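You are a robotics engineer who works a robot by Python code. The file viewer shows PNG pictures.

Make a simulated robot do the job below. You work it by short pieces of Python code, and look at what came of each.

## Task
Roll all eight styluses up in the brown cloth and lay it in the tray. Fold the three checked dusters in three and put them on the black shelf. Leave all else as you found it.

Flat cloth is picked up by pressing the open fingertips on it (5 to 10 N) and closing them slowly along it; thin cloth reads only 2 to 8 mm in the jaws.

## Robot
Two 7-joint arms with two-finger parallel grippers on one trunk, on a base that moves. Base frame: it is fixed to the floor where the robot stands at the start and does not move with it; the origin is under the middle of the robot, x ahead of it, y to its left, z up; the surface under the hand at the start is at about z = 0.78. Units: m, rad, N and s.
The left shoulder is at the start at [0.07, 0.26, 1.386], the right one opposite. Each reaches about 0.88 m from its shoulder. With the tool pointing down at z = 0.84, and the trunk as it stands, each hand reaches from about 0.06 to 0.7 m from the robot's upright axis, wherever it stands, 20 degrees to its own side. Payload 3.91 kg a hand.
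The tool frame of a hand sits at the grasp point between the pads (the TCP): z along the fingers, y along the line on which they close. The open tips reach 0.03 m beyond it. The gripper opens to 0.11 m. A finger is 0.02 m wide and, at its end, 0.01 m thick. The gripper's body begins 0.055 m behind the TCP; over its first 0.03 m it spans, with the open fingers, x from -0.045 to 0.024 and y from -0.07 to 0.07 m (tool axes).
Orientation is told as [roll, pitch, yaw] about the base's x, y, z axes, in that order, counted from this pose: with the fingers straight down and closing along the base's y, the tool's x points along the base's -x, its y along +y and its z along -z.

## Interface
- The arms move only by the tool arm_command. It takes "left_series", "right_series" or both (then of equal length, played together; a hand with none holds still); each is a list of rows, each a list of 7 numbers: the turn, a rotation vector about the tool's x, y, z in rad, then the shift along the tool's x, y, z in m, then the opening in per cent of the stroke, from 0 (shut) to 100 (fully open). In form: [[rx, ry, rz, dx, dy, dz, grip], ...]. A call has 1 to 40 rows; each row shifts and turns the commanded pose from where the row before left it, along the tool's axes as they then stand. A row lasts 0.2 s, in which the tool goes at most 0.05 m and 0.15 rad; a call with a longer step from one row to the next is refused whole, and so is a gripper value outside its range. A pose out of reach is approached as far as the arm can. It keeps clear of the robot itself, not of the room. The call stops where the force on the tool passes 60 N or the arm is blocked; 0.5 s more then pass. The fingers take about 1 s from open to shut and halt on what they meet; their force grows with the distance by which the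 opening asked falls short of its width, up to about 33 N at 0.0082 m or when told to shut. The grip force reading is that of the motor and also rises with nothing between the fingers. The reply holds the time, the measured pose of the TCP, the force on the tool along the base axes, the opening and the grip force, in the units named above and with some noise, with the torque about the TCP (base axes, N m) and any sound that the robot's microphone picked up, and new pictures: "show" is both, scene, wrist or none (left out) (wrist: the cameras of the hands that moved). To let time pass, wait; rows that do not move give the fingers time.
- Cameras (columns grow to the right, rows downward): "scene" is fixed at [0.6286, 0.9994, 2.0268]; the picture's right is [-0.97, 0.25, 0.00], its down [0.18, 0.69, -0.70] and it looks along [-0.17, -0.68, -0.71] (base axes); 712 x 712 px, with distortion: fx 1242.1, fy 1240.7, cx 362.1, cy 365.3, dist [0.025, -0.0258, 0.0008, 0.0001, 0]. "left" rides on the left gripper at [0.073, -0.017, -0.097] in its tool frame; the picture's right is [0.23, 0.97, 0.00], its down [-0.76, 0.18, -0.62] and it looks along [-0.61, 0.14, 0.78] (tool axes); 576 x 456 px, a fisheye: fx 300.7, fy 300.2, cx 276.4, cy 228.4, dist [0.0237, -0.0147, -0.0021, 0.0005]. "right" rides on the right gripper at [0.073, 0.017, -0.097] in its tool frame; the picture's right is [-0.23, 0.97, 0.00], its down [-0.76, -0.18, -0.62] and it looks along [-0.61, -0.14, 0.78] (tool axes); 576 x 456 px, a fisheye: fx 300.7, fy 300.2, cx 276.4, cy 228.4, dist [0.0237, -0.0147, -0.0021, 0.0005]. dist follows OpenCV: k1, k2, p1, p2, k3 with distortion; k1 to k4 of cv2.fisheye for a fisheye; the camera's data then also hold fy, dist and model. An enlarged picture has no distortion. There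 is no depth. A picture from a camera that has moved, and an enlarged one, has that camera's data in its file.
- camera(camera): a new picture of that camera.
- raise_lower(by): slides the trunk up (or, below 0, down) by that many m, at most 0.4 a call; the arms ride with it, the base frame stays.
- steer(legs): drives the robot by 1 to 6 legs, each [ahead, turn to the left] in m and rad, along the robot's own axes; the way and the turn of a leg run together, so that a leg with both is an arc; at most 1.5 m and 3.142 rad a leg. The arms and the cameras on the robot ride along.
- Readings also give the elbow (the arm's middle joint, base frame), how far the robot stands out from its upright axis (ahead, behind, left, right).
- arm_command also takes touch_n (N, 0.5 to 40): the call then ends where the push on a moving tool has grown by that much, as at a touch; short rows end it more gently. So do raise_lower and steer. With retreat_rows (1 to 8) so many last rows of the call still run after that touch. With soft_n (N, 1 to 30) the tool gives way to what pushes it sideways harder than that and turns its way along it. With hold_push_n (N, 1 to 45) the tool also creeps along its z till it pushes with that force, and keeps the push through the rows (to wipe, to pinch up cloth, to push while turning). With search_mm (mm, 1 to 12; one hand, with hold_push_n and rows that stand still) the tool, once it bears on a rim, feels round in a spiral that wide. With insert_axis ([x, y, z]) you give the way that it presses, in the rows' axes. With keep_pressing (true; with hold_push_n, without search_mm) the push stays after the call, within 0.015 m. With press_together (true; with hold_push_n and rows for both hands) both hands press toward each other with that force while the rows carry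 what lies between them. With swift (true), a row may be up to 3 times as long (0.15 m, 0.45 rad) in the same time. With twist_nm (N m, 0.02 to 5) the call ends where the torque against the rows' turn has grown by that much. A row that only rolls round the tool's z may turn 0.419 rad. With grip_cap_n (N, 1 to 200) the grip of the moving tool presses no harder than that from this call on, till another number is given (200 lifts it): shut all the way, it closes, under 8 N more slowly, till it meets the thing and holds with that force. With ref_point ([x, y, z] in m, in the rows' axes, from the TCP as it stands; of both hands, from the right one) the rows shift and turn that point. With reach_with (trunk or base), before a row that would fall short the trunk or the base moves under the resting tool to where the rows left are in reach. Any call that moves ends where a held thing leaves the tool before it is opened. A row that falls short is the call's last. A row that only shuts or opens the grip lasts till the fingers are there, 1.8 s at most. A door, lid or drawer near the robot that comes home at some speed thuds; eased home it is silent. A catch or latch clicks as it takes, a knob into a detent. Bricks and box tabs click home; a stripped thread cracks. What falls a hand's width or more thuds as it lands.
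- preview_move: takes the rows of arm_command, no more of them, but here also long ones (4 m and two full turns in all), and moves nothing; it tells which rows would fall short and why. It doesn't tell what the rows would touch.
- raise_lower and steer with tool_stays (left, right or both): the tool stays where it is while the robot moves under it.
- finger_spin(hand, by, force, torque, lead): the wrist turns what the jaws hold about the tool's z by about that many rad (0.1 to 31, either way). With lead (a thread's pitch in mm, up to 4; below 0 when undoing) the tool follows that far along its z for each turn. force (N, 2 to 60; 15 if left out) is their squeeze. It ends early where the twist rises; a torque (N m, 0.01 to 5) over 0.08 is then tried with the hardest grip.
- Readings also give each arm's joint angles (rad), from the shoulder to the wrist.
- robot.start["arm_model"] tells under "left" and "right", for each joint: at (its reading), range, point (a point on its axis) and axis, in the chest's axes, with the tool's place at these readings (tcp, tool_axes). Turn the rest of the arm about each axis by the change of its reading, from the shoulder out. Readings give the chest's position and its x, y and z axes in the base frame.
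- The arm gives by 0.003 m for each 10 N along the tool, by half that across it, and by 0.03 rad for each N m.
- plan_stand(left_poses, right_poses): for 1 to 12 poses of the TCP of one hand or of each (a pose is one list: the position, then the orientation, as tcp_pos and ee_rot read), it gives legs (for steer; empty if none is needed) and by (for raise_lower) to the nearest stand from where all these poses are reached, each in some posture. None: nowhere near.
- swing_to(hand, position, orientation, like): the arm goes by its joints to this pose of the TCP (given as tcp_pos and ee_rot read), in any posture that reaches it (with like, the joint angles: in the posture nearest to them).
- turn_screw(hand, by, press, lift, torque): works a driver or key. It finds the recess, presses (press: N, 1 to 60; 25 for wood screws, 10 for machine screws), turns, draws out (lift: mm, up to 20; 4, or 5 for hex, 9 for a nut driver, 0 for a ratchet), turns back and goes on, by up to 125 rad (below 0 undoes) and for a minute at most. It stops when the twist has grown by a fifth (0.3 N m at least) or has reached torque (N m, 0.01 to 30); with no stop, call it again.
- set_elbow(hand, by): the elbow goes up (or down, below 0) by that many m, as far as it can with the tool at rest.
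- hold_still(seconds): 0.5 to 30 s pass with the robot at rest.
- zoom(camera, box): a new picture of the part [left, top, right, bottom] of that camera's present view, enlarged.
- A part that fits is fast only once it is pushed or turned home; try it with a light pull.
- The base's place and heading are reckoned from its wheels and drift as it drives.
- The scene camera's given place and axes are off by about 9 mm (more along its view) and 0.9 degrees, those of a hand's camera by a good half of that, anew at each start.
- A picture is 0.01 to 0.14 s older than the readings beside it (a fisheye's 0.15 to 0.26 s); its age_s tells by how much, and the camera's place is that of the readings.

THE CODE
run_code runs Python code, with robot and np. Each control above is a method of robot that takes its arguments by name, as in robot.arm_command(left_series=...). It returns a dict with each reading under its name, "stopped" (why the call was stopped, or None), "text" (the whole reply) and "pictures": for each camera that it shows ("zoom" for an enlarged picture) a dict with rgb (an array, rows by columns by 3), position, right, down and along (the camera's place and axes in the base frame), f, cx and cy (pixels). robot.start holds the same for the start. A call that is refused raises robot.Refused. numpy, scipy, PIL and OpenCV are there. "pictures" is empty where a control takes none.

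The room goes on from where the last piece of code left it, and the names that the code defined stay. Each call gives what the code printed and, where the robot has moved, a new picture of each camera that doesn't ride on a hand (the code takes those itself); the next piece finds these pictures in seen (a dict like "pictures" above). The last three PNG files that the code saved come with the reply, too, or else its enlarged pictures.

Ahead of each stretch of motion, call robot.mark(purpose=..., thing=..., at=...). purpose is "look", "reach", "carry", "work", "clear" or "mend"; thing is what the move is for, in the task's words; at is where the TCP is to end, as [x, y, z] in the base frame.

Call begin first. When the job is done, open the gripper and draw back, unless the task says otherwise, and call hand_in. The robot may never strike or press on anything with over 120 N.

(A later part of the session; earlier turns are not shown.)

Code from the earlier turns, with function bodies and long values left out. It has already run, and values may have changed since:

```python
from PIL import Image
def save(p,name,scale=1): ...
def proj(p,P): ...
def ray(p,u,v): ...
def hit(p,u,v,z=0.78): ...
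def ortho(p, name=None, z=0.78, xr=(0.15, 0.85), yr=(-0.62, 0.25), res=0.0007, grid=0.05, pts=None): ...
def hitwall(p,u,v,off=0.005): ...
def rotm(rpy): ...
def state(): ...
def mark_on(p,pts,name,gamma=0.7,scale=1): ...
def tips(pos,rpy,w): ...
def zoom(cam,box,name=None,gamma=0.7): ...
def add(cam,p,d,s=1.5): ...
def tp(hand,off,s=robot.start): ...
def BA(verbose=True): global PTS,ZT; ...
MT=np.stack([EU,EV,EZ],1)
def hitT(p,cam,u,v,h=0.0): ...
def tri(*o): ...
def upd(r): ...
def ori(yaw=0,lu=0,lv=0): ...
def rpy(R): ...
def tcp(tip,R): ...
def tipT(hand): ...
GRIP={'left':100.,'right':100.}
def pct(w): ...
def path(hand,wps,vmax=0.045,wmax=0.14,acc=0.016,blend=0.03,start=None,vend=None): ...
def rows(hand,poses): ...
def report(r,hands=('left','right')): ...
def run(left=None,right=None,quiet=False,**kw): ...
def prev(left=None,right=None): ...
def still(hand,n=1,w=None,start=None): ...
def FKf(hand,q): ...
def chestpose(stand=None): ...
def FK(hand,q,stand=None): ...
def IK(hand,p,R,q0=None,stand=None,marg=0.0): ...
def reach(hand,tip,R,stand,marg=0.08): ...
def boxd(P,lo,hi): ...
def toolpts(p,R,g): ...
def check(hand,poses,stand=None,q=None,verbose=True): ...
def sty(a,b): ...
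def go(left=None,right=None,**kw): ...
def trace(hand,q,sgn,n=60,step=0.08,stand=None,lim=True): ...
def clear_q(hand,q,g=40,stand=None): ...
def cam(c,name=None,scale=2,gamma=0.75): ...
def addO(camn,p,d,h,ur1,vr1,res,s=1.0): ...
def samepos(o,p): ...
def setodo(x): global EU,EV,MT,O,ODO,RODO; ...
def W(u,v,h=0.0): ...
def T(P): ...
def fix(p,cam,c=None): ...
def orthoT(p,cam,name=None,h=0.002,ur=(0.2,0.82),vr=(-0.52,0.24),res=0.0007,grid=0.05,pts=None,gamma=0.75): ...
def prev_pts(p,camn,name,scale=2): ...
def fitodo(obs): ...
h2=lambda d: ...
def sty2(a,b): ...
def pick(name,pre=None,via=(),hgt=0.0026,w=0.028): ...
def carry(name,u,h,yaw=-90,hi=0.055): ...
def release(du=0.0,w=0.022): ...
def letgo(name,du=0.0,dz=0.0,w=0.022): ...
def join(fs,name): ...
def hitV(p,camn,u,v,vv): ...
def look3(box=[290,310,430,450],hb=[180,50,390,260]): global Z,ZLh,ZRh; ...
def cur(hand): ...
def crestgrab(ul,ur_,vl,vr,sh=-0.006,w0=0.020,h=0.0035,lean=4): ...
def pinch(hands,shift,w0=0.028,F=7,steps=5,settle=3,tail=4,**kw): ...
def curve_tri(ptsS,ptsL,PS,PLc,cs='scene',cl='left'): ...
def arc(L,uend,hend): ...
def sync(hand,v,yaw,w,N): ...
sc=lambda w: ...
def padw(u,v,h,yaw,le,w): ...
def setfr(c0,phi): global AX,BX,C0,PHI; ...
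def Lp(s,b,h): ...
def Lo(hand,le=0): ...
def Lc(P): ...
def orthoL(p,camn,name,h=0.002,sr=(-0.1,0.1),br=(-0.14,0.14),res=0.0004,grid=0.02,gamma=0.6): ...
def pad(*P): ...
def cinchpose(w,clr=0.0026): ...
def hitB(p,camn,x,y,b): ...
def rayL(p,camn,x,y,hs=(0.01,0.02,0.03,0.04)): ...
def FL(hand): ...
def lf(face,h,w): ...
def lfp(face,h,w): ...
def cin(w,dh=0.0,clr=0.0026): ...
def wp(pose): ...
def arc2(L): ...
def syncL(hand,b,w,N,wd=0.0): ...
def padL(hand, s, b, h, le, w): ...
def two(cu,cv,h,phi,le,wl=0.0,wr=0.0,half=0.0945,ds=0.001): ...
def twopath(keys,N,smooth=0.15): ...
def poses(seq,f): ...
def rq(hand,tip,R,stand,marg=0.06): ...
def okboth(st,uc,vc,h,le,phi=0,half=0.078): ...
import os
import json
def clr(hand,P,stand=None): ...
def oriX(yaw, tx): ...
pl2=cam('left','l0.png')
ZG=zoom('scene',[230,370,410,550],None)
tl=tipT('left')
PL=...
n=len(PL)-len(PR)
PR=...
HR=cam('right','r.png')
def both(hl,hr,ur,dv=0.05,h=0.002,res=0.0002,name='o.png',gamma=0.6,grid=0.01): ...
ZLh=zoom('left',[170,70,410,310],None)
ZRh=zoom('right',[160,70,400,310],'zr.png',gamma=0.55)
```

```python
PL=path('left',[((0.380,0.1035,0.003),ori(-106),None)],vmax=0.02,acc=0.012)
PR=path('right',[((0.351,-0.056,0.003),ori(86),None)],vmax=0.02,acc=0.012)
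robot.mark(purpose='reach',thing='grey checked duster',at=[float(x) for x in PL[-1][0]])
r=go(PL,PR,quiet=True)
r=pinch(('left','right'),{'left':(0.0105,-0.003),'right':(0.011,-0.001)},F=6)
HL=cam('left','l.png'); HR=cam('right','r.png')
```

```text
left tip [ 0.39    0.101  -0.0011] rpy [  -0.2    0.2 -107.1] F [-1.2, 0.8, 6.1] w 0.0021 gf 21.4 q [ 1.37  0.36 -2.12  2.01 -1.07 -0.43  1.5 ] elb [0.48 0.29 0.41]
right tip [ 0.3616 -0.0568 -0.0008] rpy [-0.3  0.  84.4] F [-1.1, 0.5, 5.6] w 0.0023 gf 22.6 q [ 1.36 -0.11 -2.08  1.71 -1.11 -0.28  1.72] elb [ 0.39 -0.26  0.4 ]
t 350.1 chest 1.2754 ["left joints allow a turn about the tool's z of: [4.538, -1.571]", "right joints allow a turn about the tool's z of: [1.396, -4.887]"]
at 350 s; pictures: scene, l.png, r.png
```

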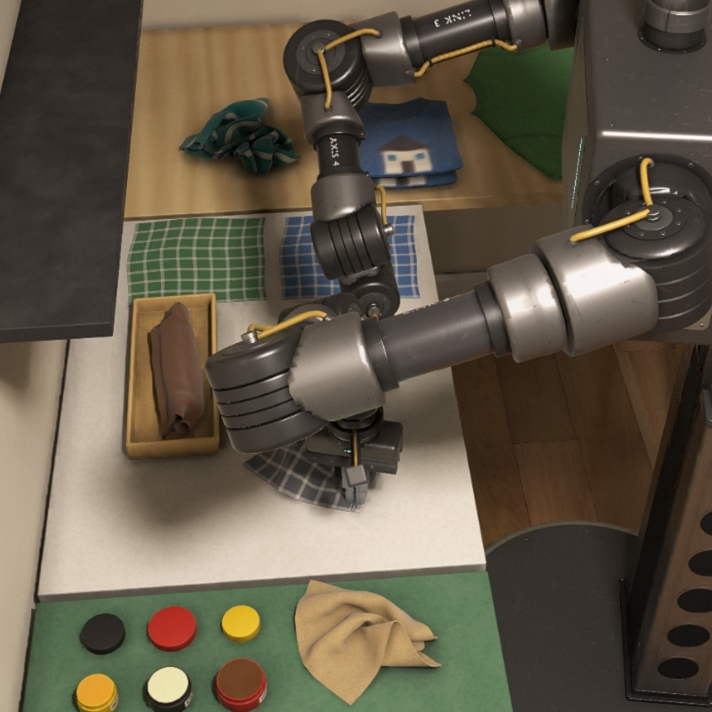

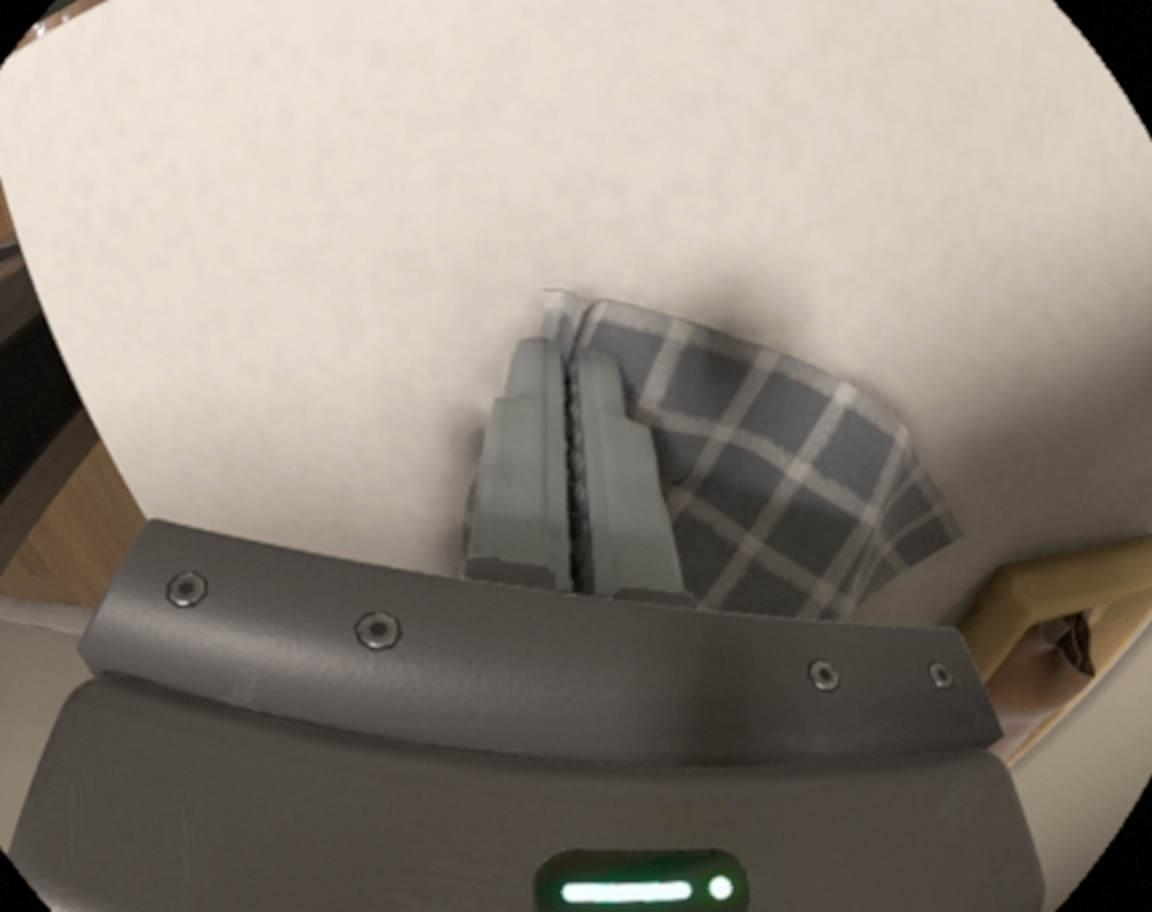

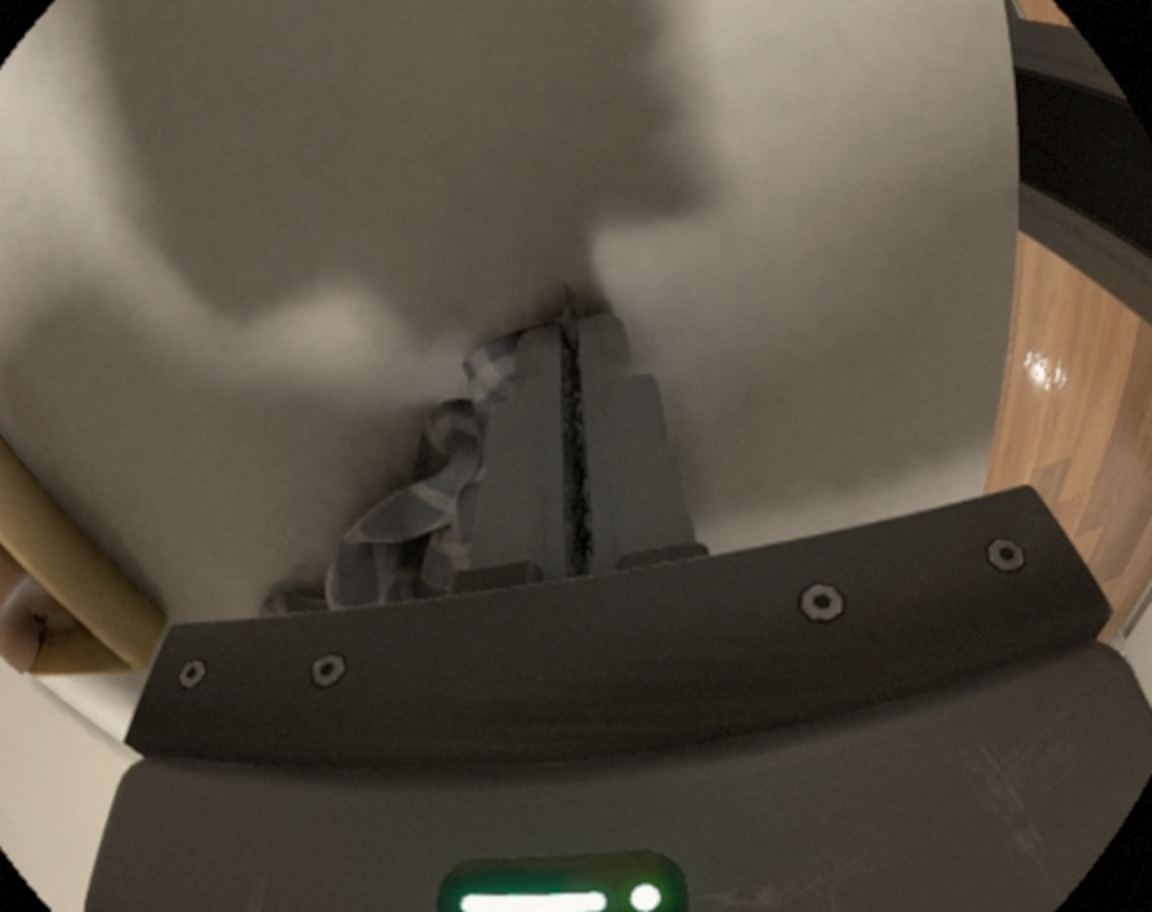

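```python
def hands(l,r_):
    return (tcp(l[0],l[1]),l[1],pct(l[2])),(tcp(r_[0],r_[1]),r_[1],pct(r_[2]))
def two2(cu,cv,h,phi,half,le=0,dy=0,w=0.0):
    a=np.array([np.cos(np.radians(phi)),np.sin(np.radians(phi))]);b=np.array([-a[1],a[0]]);c=np.array([cu,cv])
    l=c+b*half;r_=c-b*half
    return ((l[0],l[1],h),ori(-90+phi-dy,le*a[0],le*a[1]),w),((r_[0],r_[1],h),ori(90+phi+dy,le*a[0],le*a[1]),w)
def now2():
    l,r_=tipT('left'),tipT('right');d=l-r_;c=(l+r_)/2
    return c[0],c[1],c[2],float(np.degrees(np.arctan2(-d[0],d[1]))),np.linalg.norm(d[:2])/2
k0=now2();print(k0)
seq=twopath([(k0[0],k0[1],0.0,k0[3],k0[4],0,6),(0.39,0.02,0.05,-8,0.082,0,3),(0.44,0.005,0.14,-3,0.083,0,0),(0.50,-0.01,0.205,0,0.083,0,0)],10)
PL,PR=poses(seq,two2);pad(PL,PR);pad(PL,PR)
check('left',PL);check('right',PR)
robot.mark(purpose='work',thing='grey checked duster',at=[float(x) for x in PL[-1][0]])
r=go(PL,PR)
HL=cam('left','l.png'); HR=cam('right','r.png'); pz=zoom('scene',[150,280,370,500],'z.png')
```

```text
(np.float64(0.3757993046725494), np.float64(0.022101512472753024), np.float64(-0.000906625001141248), -10.178484699538787, np.float64(0.08015322643162003))
left 12 {'shelf': 0.0691, 'wall': 0.2251, 'table': 0.0062, 'ik': 0.0001} q end [ 1.81  0.39 -1.92  1.94 -1.25  0.11  1.7 ]
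right 12 {'shelf': 0.0691, 'wall': 0.2261, 'table': 0.0062, 'ik': 0.0001} q end [ 1.78 -0.02 -1.89  1.54 -1.25  0.22  1.38]
left tip [0.5006 0.0727 0.2058] rpy [  0.1  -0.1 -91.3] F [-0.1, -0.3, -0.3] w 0.0021 gf 21.1 q [ 1.85  0.38 -1.98  1.95 -1.19  0.13  1.72] elb [0.48 0.29 0.58]
right tip [ 0.5011 -0.0933  0.2043] rpy [ 0.1 -0.2 89. ] F [-0.1, 0.2, -0.4] w 0.0023 gf 23.1 q [ 1.81 -0.02 -1.95  1.55 -1.18  0.25  1.4 ] elb [ 0.4  -0.29  0.58]
t 353.0 chest 1.2756 ["left joints allow a turn about the tool's z of: [4.712, -1.222]", "right joints allow a turn about the tool's z of: [1.571, -4.712]"]
at 354 s; pictures: scene, l.png, r.png, z.png
```

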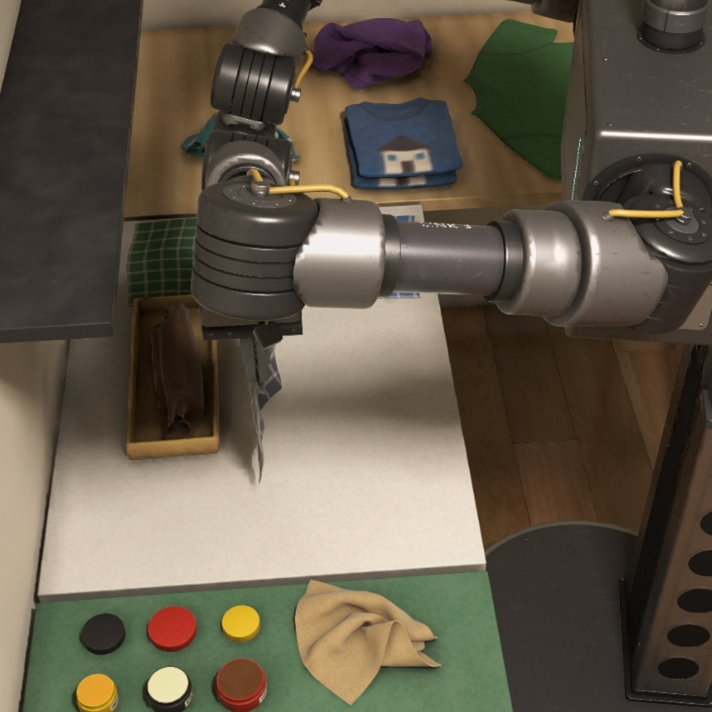

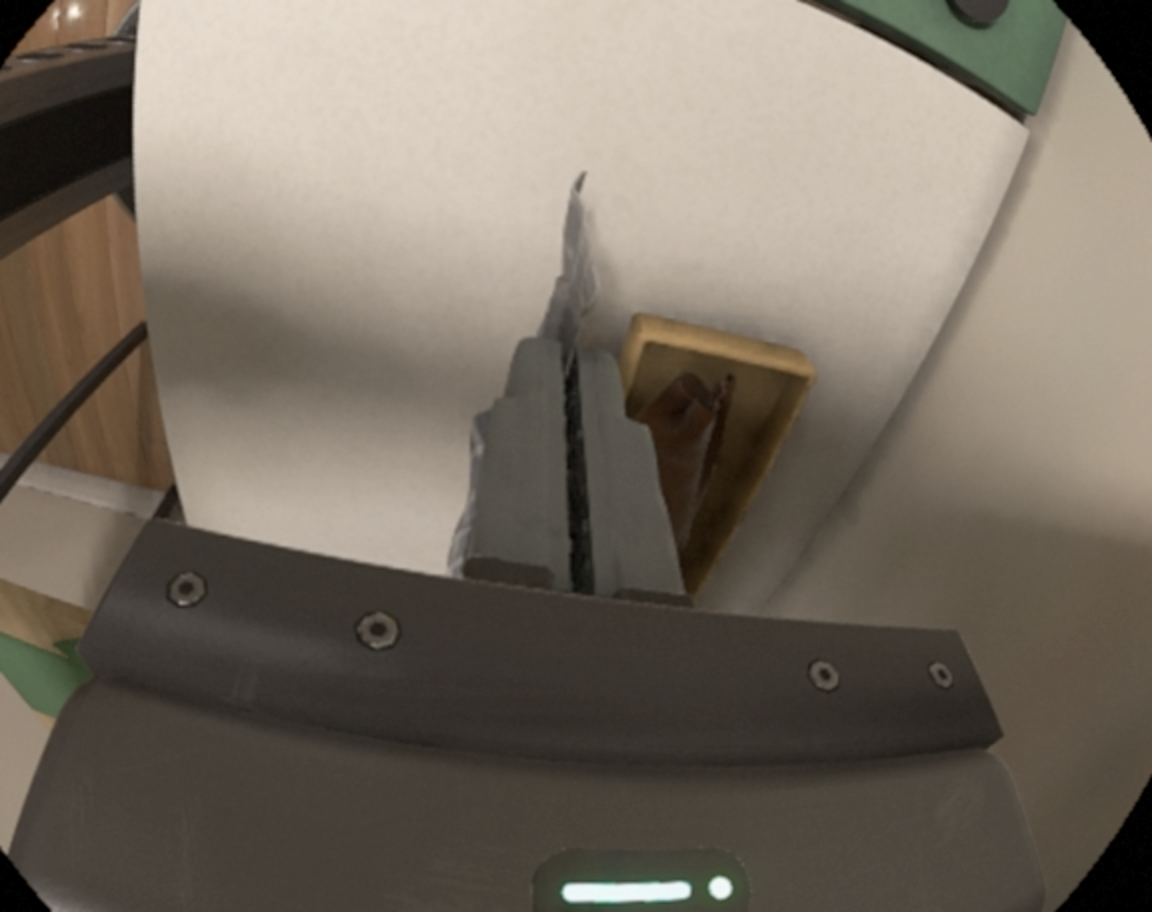

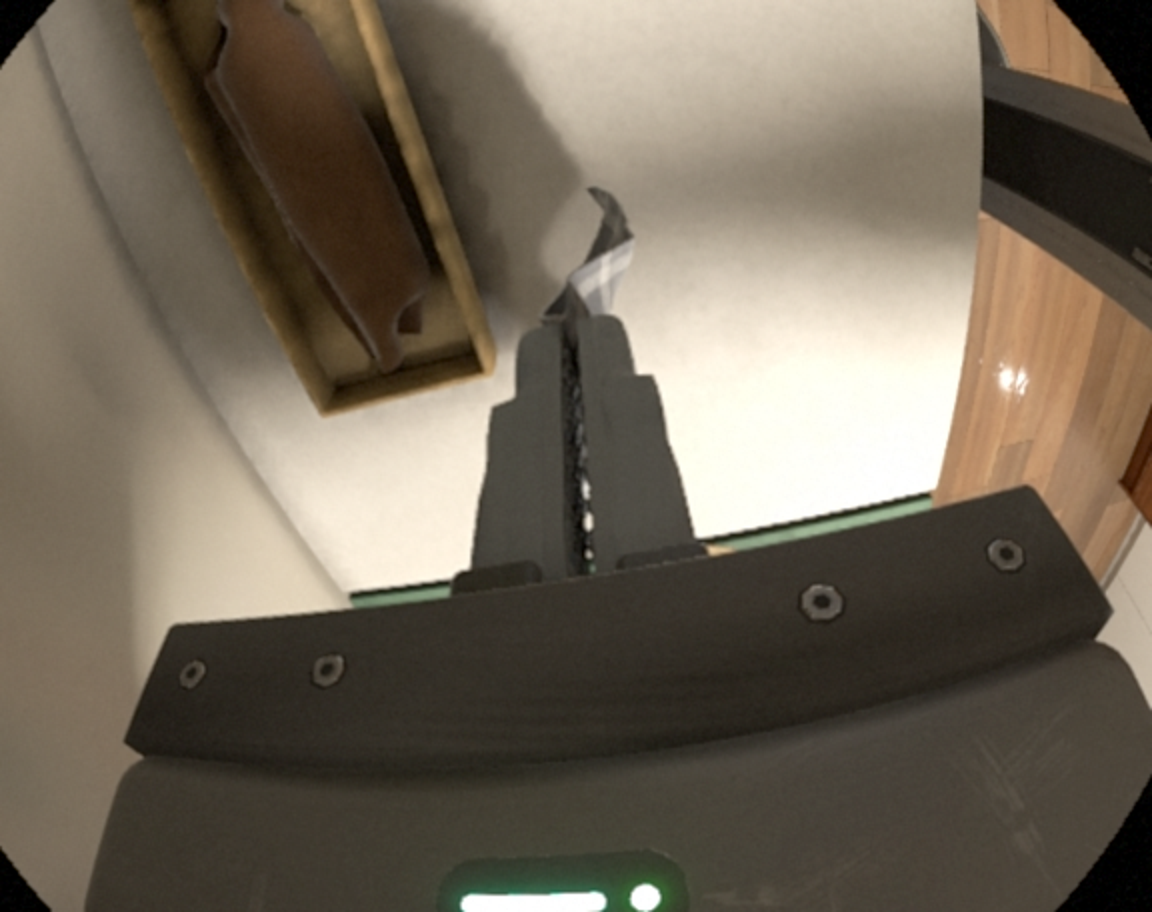

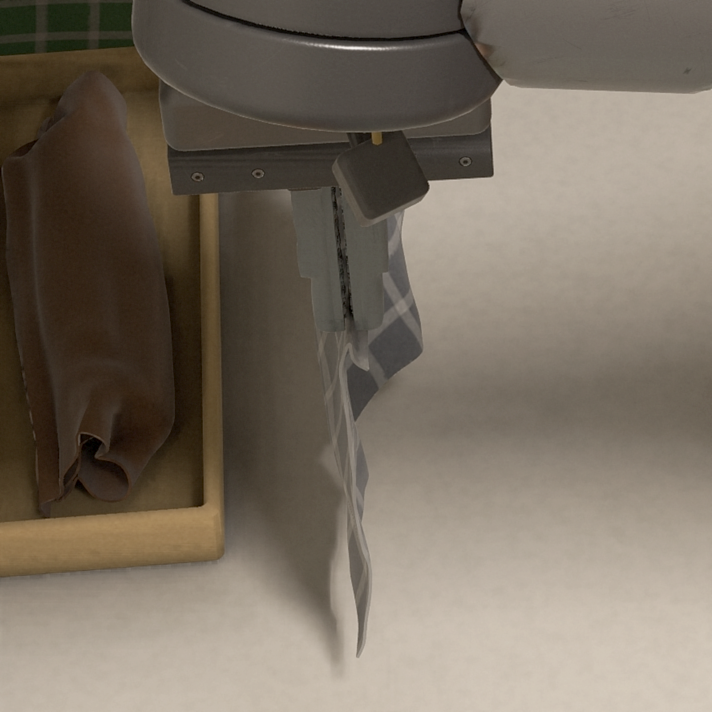

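```python
k0=now2()
seq=twopath([(k0[0],k0[1],k0[2],0,0.083),(0.49,-0.01,0.172,0,0.083),(0.455,-0.01,0.143,0,0.083),(0.39,-0.01,0.075,0,0.083),(0.345,-0.01,0.026,0,0.083),(0.315,-0.01,0.012,0,0.083)],12,smooth=0.1)
PL,PR=poses(seq,two2);pad(PL,PR);pad(PL,PR)
check('left',PL);check('right',PR)
robot.mark(purpose='work',thing='grey checked duster',at=[float(x) for x in PL[-1][0]])
r=go(PL,PR)
HL=cam('left','l.png'); HR=cam('right','r.png'); pz=zoom('scene',[230,320,430,520],'z.png')
```

```text
left 14 {'shelf': 0.0682, 'wall': 0.2203, 'table': 0.012, 'ik': 0.0001} q end [ 1.36  0.16 -2.19  2.18 -1.13 -0.53  2.14]
right 14 {'shelf': 0.0697, 'wall': 0.2267, 'table': 0.012, 'ik': 0.0001} q end [ 1.4  -0.06 -2.15  1.95 -1.09 -0.36  1.8 ]
left tip [0.3142 0.0732 0.0127] rpy [  0.1  -0.1 -91.3] F [0.1, -0.3, -0.2] w 0.0021 gf 21.2 q [ 1.36  0.17 -2.18  2.19 -1.14 -0.54  2.14] elb [0.48 0.22 0.4 ]
right tip [ 0.3144 -0.093   0.0121] rpy [ 0.1 -0.2 89. ] F [0.2, 0.1, -0.1] w 0.0023 gf 23.0 q [ 1.4  -0.05 -2.15  1.95 -1.09 -0.36  1.79] elb [ 0.4  -0.29  0.42]
t 357.6 chest 1.2752 ["left joints allow a turn about the tool's z of: [5.061, -0.873]", "right joints allow a turn about the tool's z of: [1.222, -4.887]"]
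at 358 s; pictures: scene, l.png, r.png, z.png
```

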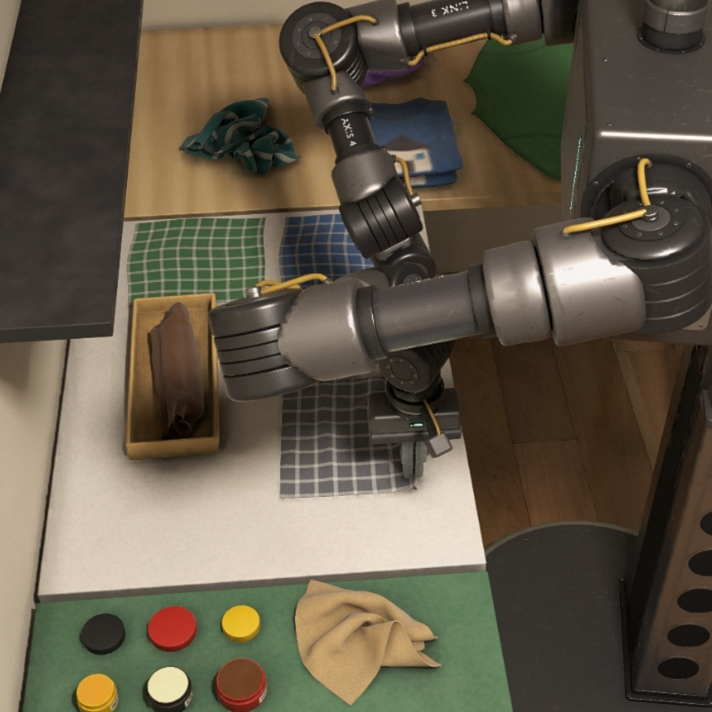

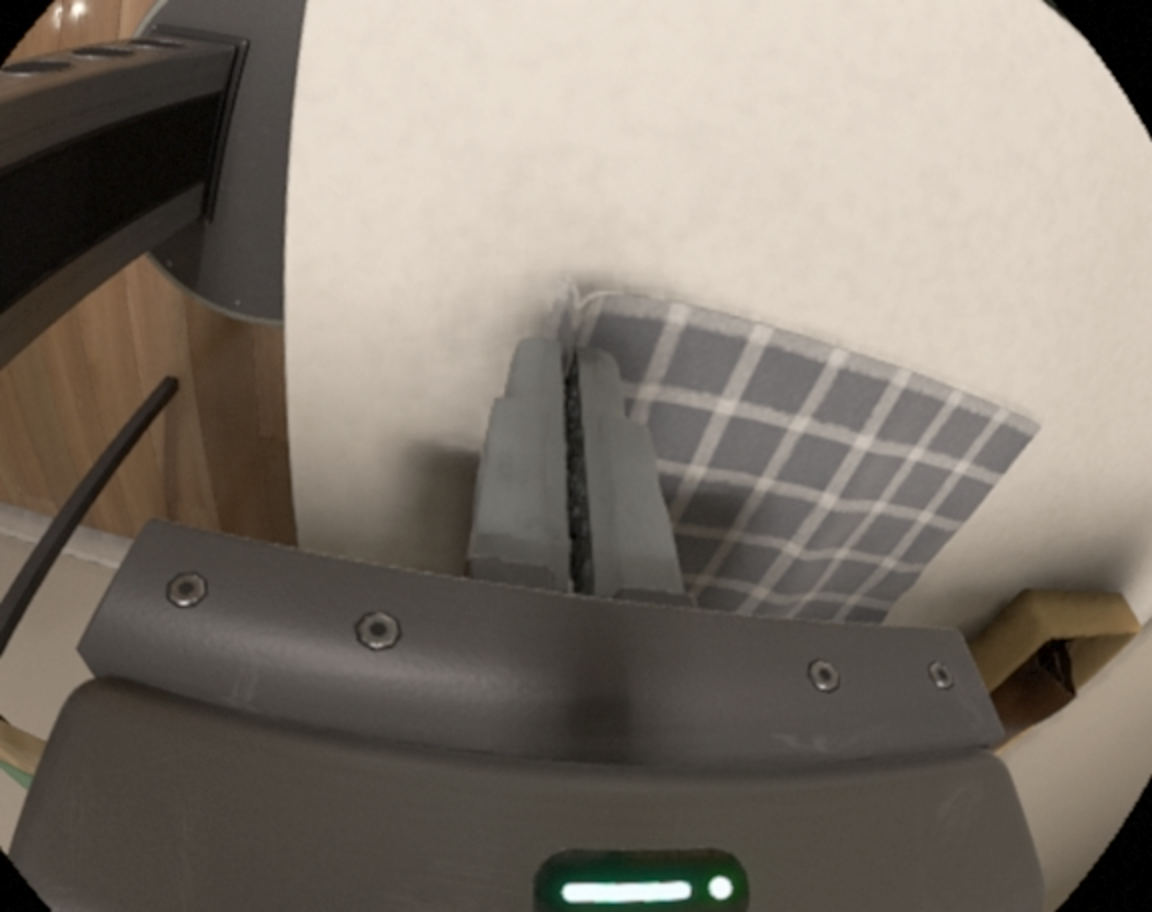

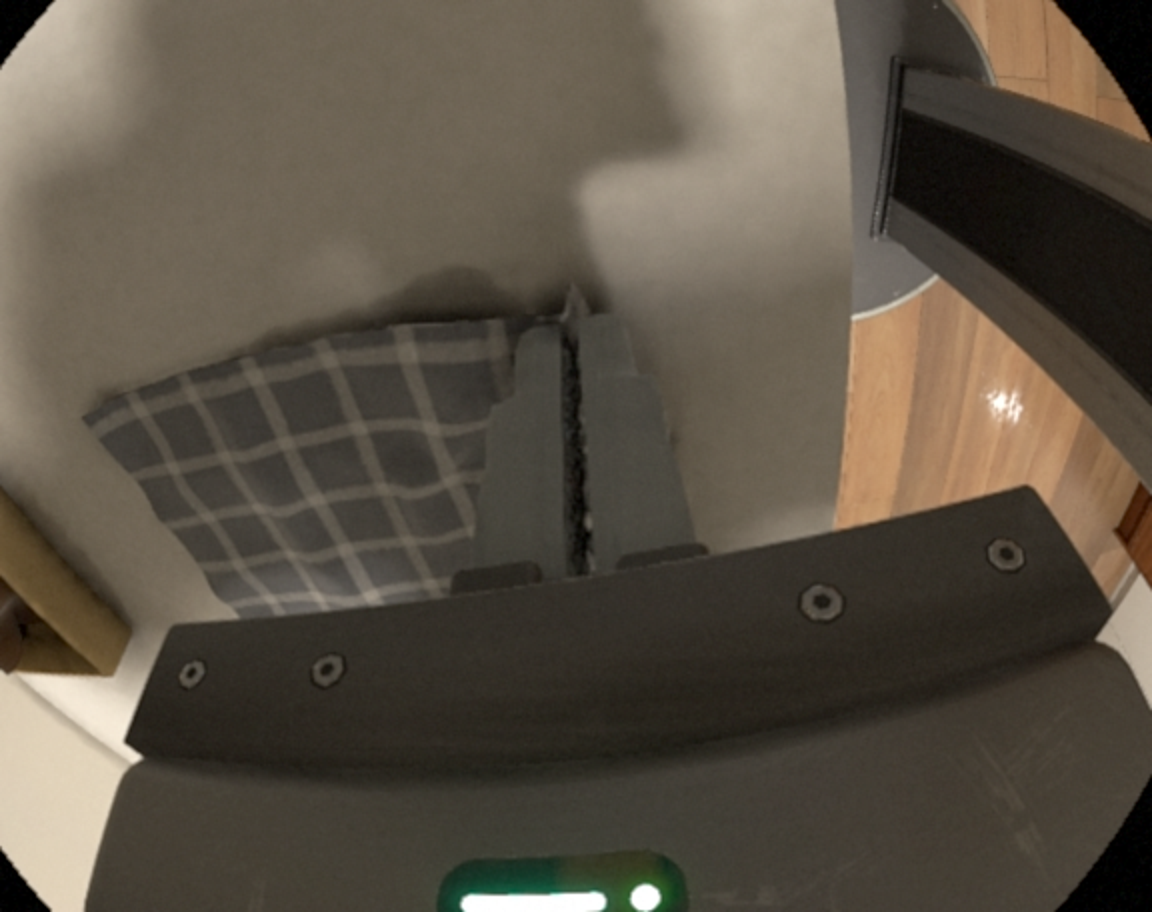

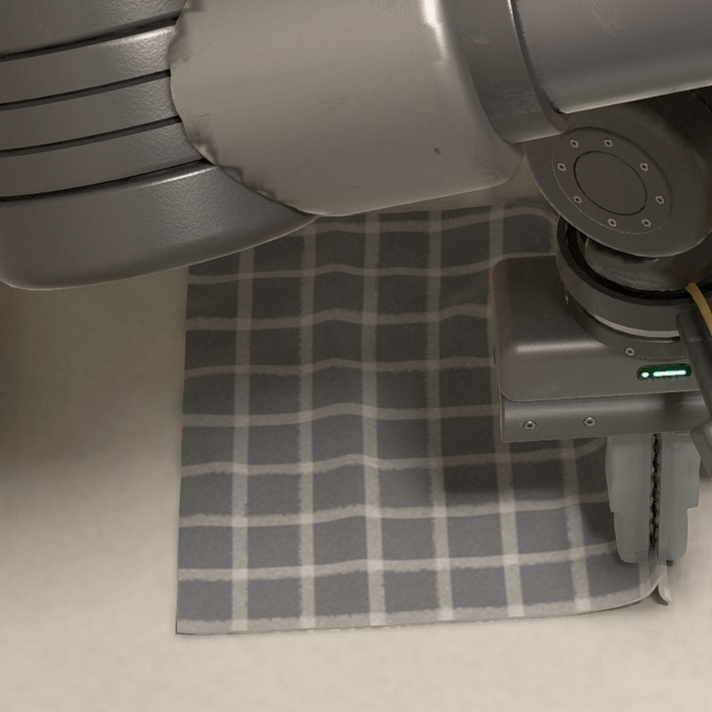

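```python
fs=sorted([f for f in os.listdir('pics') if f.endswith('_left.json')],key=lambda s:int(s.split('_')[0]))[-3:]
print(fs)
def loadp(f):
    d=json.load(open('pics/'+f));d['rgb']=np.array(Image.open('pics/'+f.replace('.json','.png')).convert('RGB'));return d
Pv=loadp(fs[-2]);print({k:v for k,v in Pv.items() if k!='rgb'})
print('end on floor?',hitT(HL,'left',172/2,383/2,-0.78))
def plane(p,c,a,b):
    q=fix(p,c);n=np.cross(ray(q,*a),ray(q,*b));return n/np.linalg.norm(n),np.array(q['position'])
try:
    for k in ('position','right','down','along'): Pv[k]=np.array(Pv[k])
    n,o=plane(Pv,'left',(145/2,328/2),(0/2,485/2))
    q=fix(HL,'left')
    for px in ((172,383),(90,487),(0,628)):
        d=ray(q,px[0]/2,px[1]/2);t=(o-q['position'])@n/(d@n);print(px,T(q['position']+t*d))
except Exception as e: print(e)
zoom('left',[0,150,160,330],'z0.png',gamma=0.5)
ZLh=zoom('left',[250,80,550,380],None); ZRh=zoom('right',[20,80,320,380],None)
both(ZLh,ZRh,(0.29,0.51),dv=0.06,res=0.0003,grid=0.02)
```

```text
['697_left.json', '702_left.json', '708_left.json']
{'position': [0.502, 0.0504, 1.1129], 'right': [0.9995, 0.0325, 0.0006], 'down': [0.0249, -0.7795, 0.6259], 'along': [0.0207, -0.6255, -0.7799], 'f': 300.7, 'cx': 276.4, 'cy': 228.4, 'fy': 300.2, 'dist': [0.0237, -0.0147, -0.0021, 0.0005], 'model': 'fisheye', 'age_s': 0.221}
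end on floor? [-0.3328 -0.5492 -0.78  ]
(172, 383) [-0.3197 -0.5346 -0.7607]
(90, 487) [-0.3197 -0.536  -0.4481]
(0, 628) [-0.3172 -0.5352 -0.1532]
at 358 s; pictures: z0.png, o.png
```

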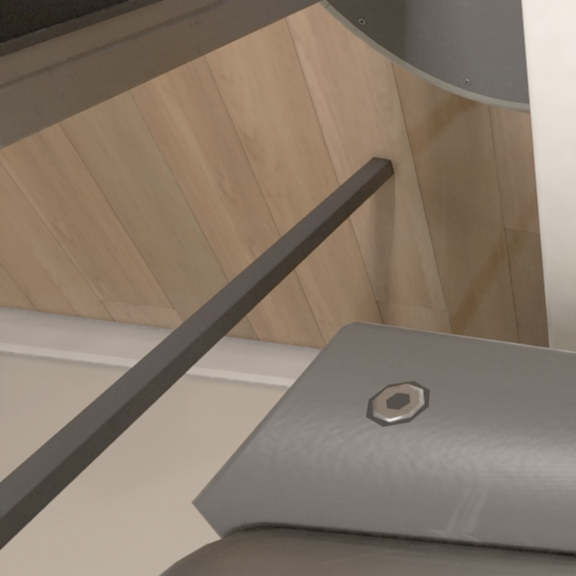

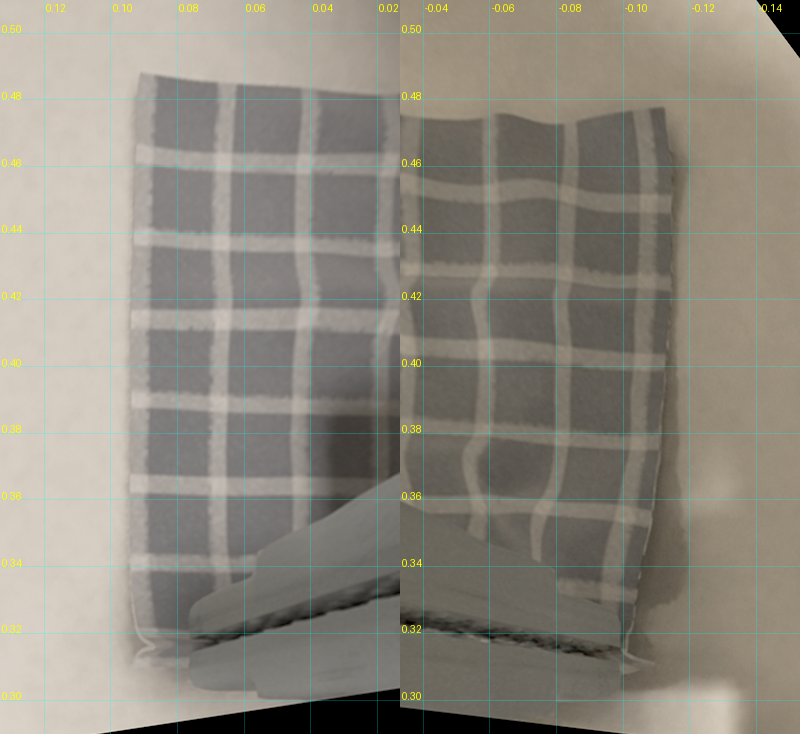

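```python
def yawof(hand):
    x=cur(hand)[1][:,0]@MT; return float(np.degrees(np.arctan2(-x[1],-x[0])))
def foldarc(hand,end,top,hend=0.007,N=9,le_mid=0,le_end=0,yaw=None):
    t0=tipT(hand);y0=yawof(hand);y1=y0 if yaw is None else yaw;sg=np.sign(end[0]-t0[0]);P=[]
    th0=np.arcsin(np.clip(max(t0[2],0)/top,0,1));th1=np.pi-np.arcsin(hend/top)
    for k in range(1,N+1):
        s=0.5-0.5*np.cos(np.pi*k/N);s=0.65*s+0.35*k/N;th=th0+(th1-th0)*s
        x=(np.cos(th0)-np.cos(th))/(np.cos(th0)-np.cos(th1))
        le=le_mid*np.sin(np.pi*s)+le_end*s
        R=ori(y0+(y1-y0)*s,sg*le);P.append((tcp((t0[0]+(end[0]-t0[0])*x,t0[1]+(end[1]-t0[1])*x,top*np.sin(th)),R),R,0.0))
    return P
print(yawof('left'),yawof('right'))
PL=foldarc('left',(0.389,0.0732),0.038,yaw=-90);PR=foldarc('right',(0.378,-0.0925),0.035,yaw=90)
for a,b in zip(PL,PR): print(np.round(T(a[0])-[0,0,0.03],3),np.round(T(b[0])-[0,0,0.03],3))
pad(PL,PR)
robot.mark(purpose='work',thing='grey checked duster',at=[float(x) for x in PL[-1][0]])
r=go(PL,PR)
HL=cam('left','l.png'); HR=cam('right','r.png'); pz=zoom('scene',[260,350,420,510],'z.png')
```

```text
-90.08510702258612 90.22471110508397
[0.317 0.073 0.018] [ 0.317 -0.093  0.017]
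[0.322 0.073 0.026] [ 0.321 -0.093  0.024]
[0.332 0.073 0.033] [ 0.33  -0.093  0.031]
[0.346 0.073 0.038] [ 0.342 -0.093  0.035]
[0.361 0.073 0.037] [ 0.354 -0.093  0.034]
[0.374 0.073 0.03 ] [ 0.366 -0.093  0.028]
[0.383 0.073 0.021] [ 0.373 -0.093  0.02 ]
[0.387 0.073 0.013] [ 0.377 -0.093  0.012]
[0.389 0.073 0.007] [ 0.378 -0.093  0.007]
left tip [0.3888 0.073  0.0065] rpy [  0.    0.3 -91.4] F [-0.1, -0.4, 3.0] w 0.0021 gf 21.3 q [ 1.4   0.27 -2.14  1.99 -1.06 -0.39  1.84] elb [0.49 0.25 0.42]
right tip [ 0.3777 -0.0928  0.0078] rpy [-0.3  0.3 88.4] F [-0.2, 0.0, 0.4] w 0.0023 gf 23.0 q [ 1.42 -0.04 -2.12  1.75 -1.06 -0.25  1.6 ] elb [ 0.4  -0.29  0.42]
t 359.8 chest 1.2752 ["left joints allow a turn about the tool's z of: [4.887, -1.222]", "right joints allow a turn about the tool's z of: [1.571, -4.712]"]
at 360 s; pictures: scene, l.png, r.png, z.png
```

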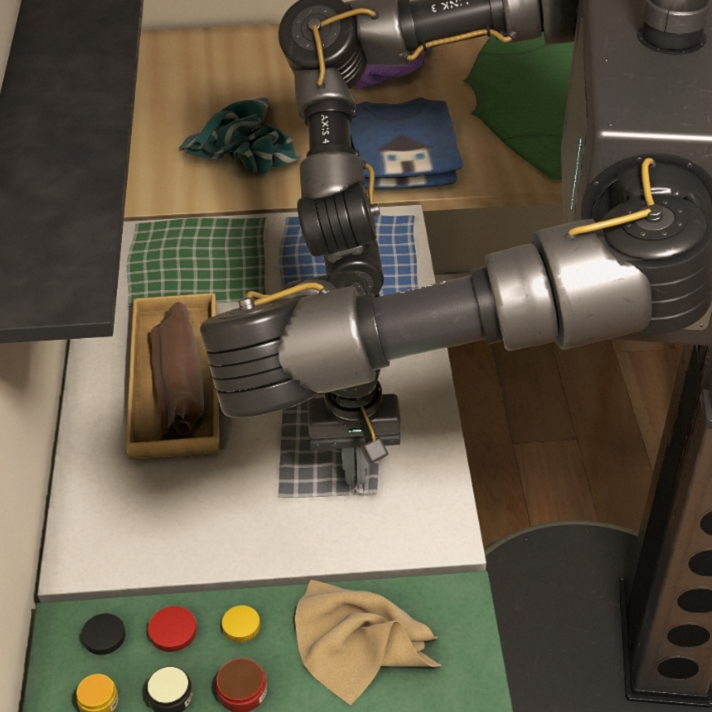

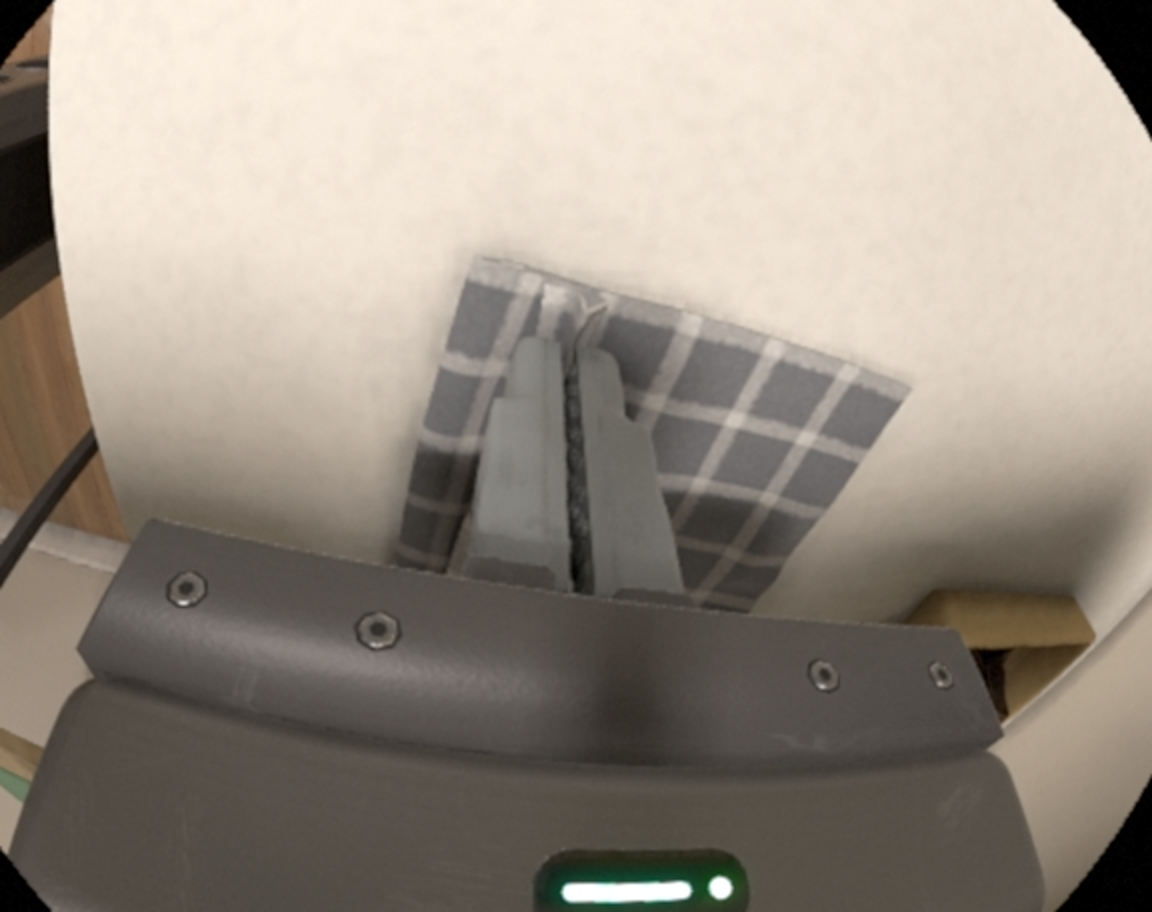

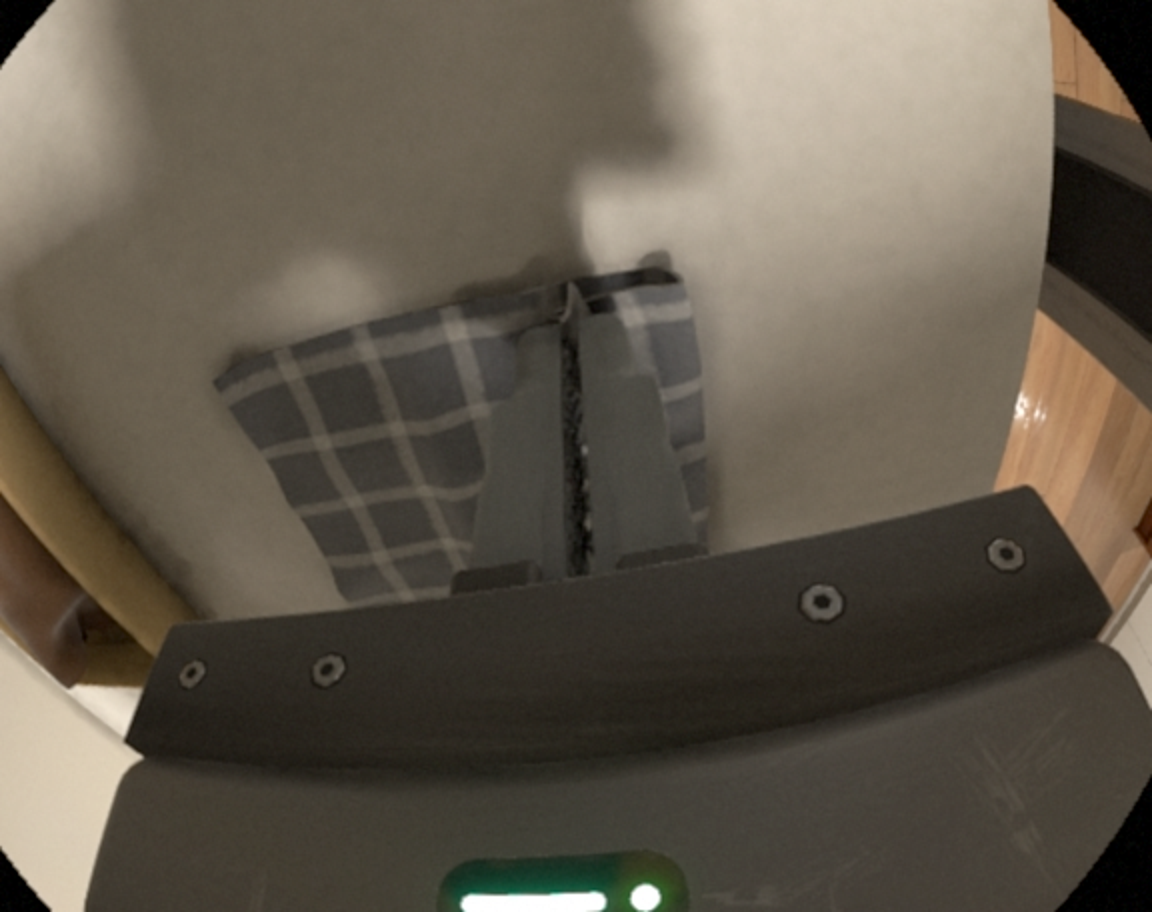

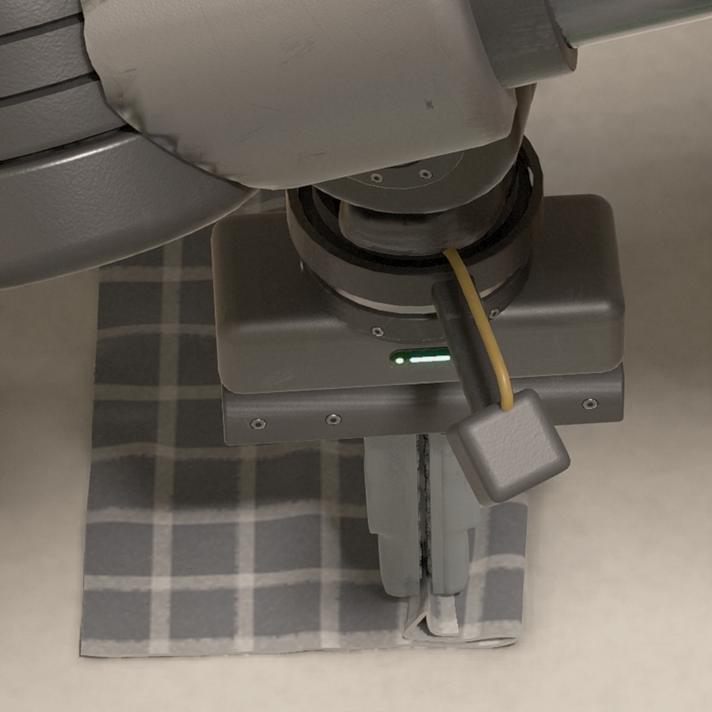

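```python
ZLh=zoom('left',[180,80,480,380],None); ZRh=zoom('right',[90,80,390,380],None)
both(ZLh,ZRh,(0.33,0.50),dv=0.05,res=0.00022,grid=0.01,h=0.003)
zoom('scene',[335,465,390,510],'z.png');zoom('right',[240,110,360,200],'zr.png',gamma=0.5);
```

```text
at 360 s; pictures: o.png, z.png, zr.png
```

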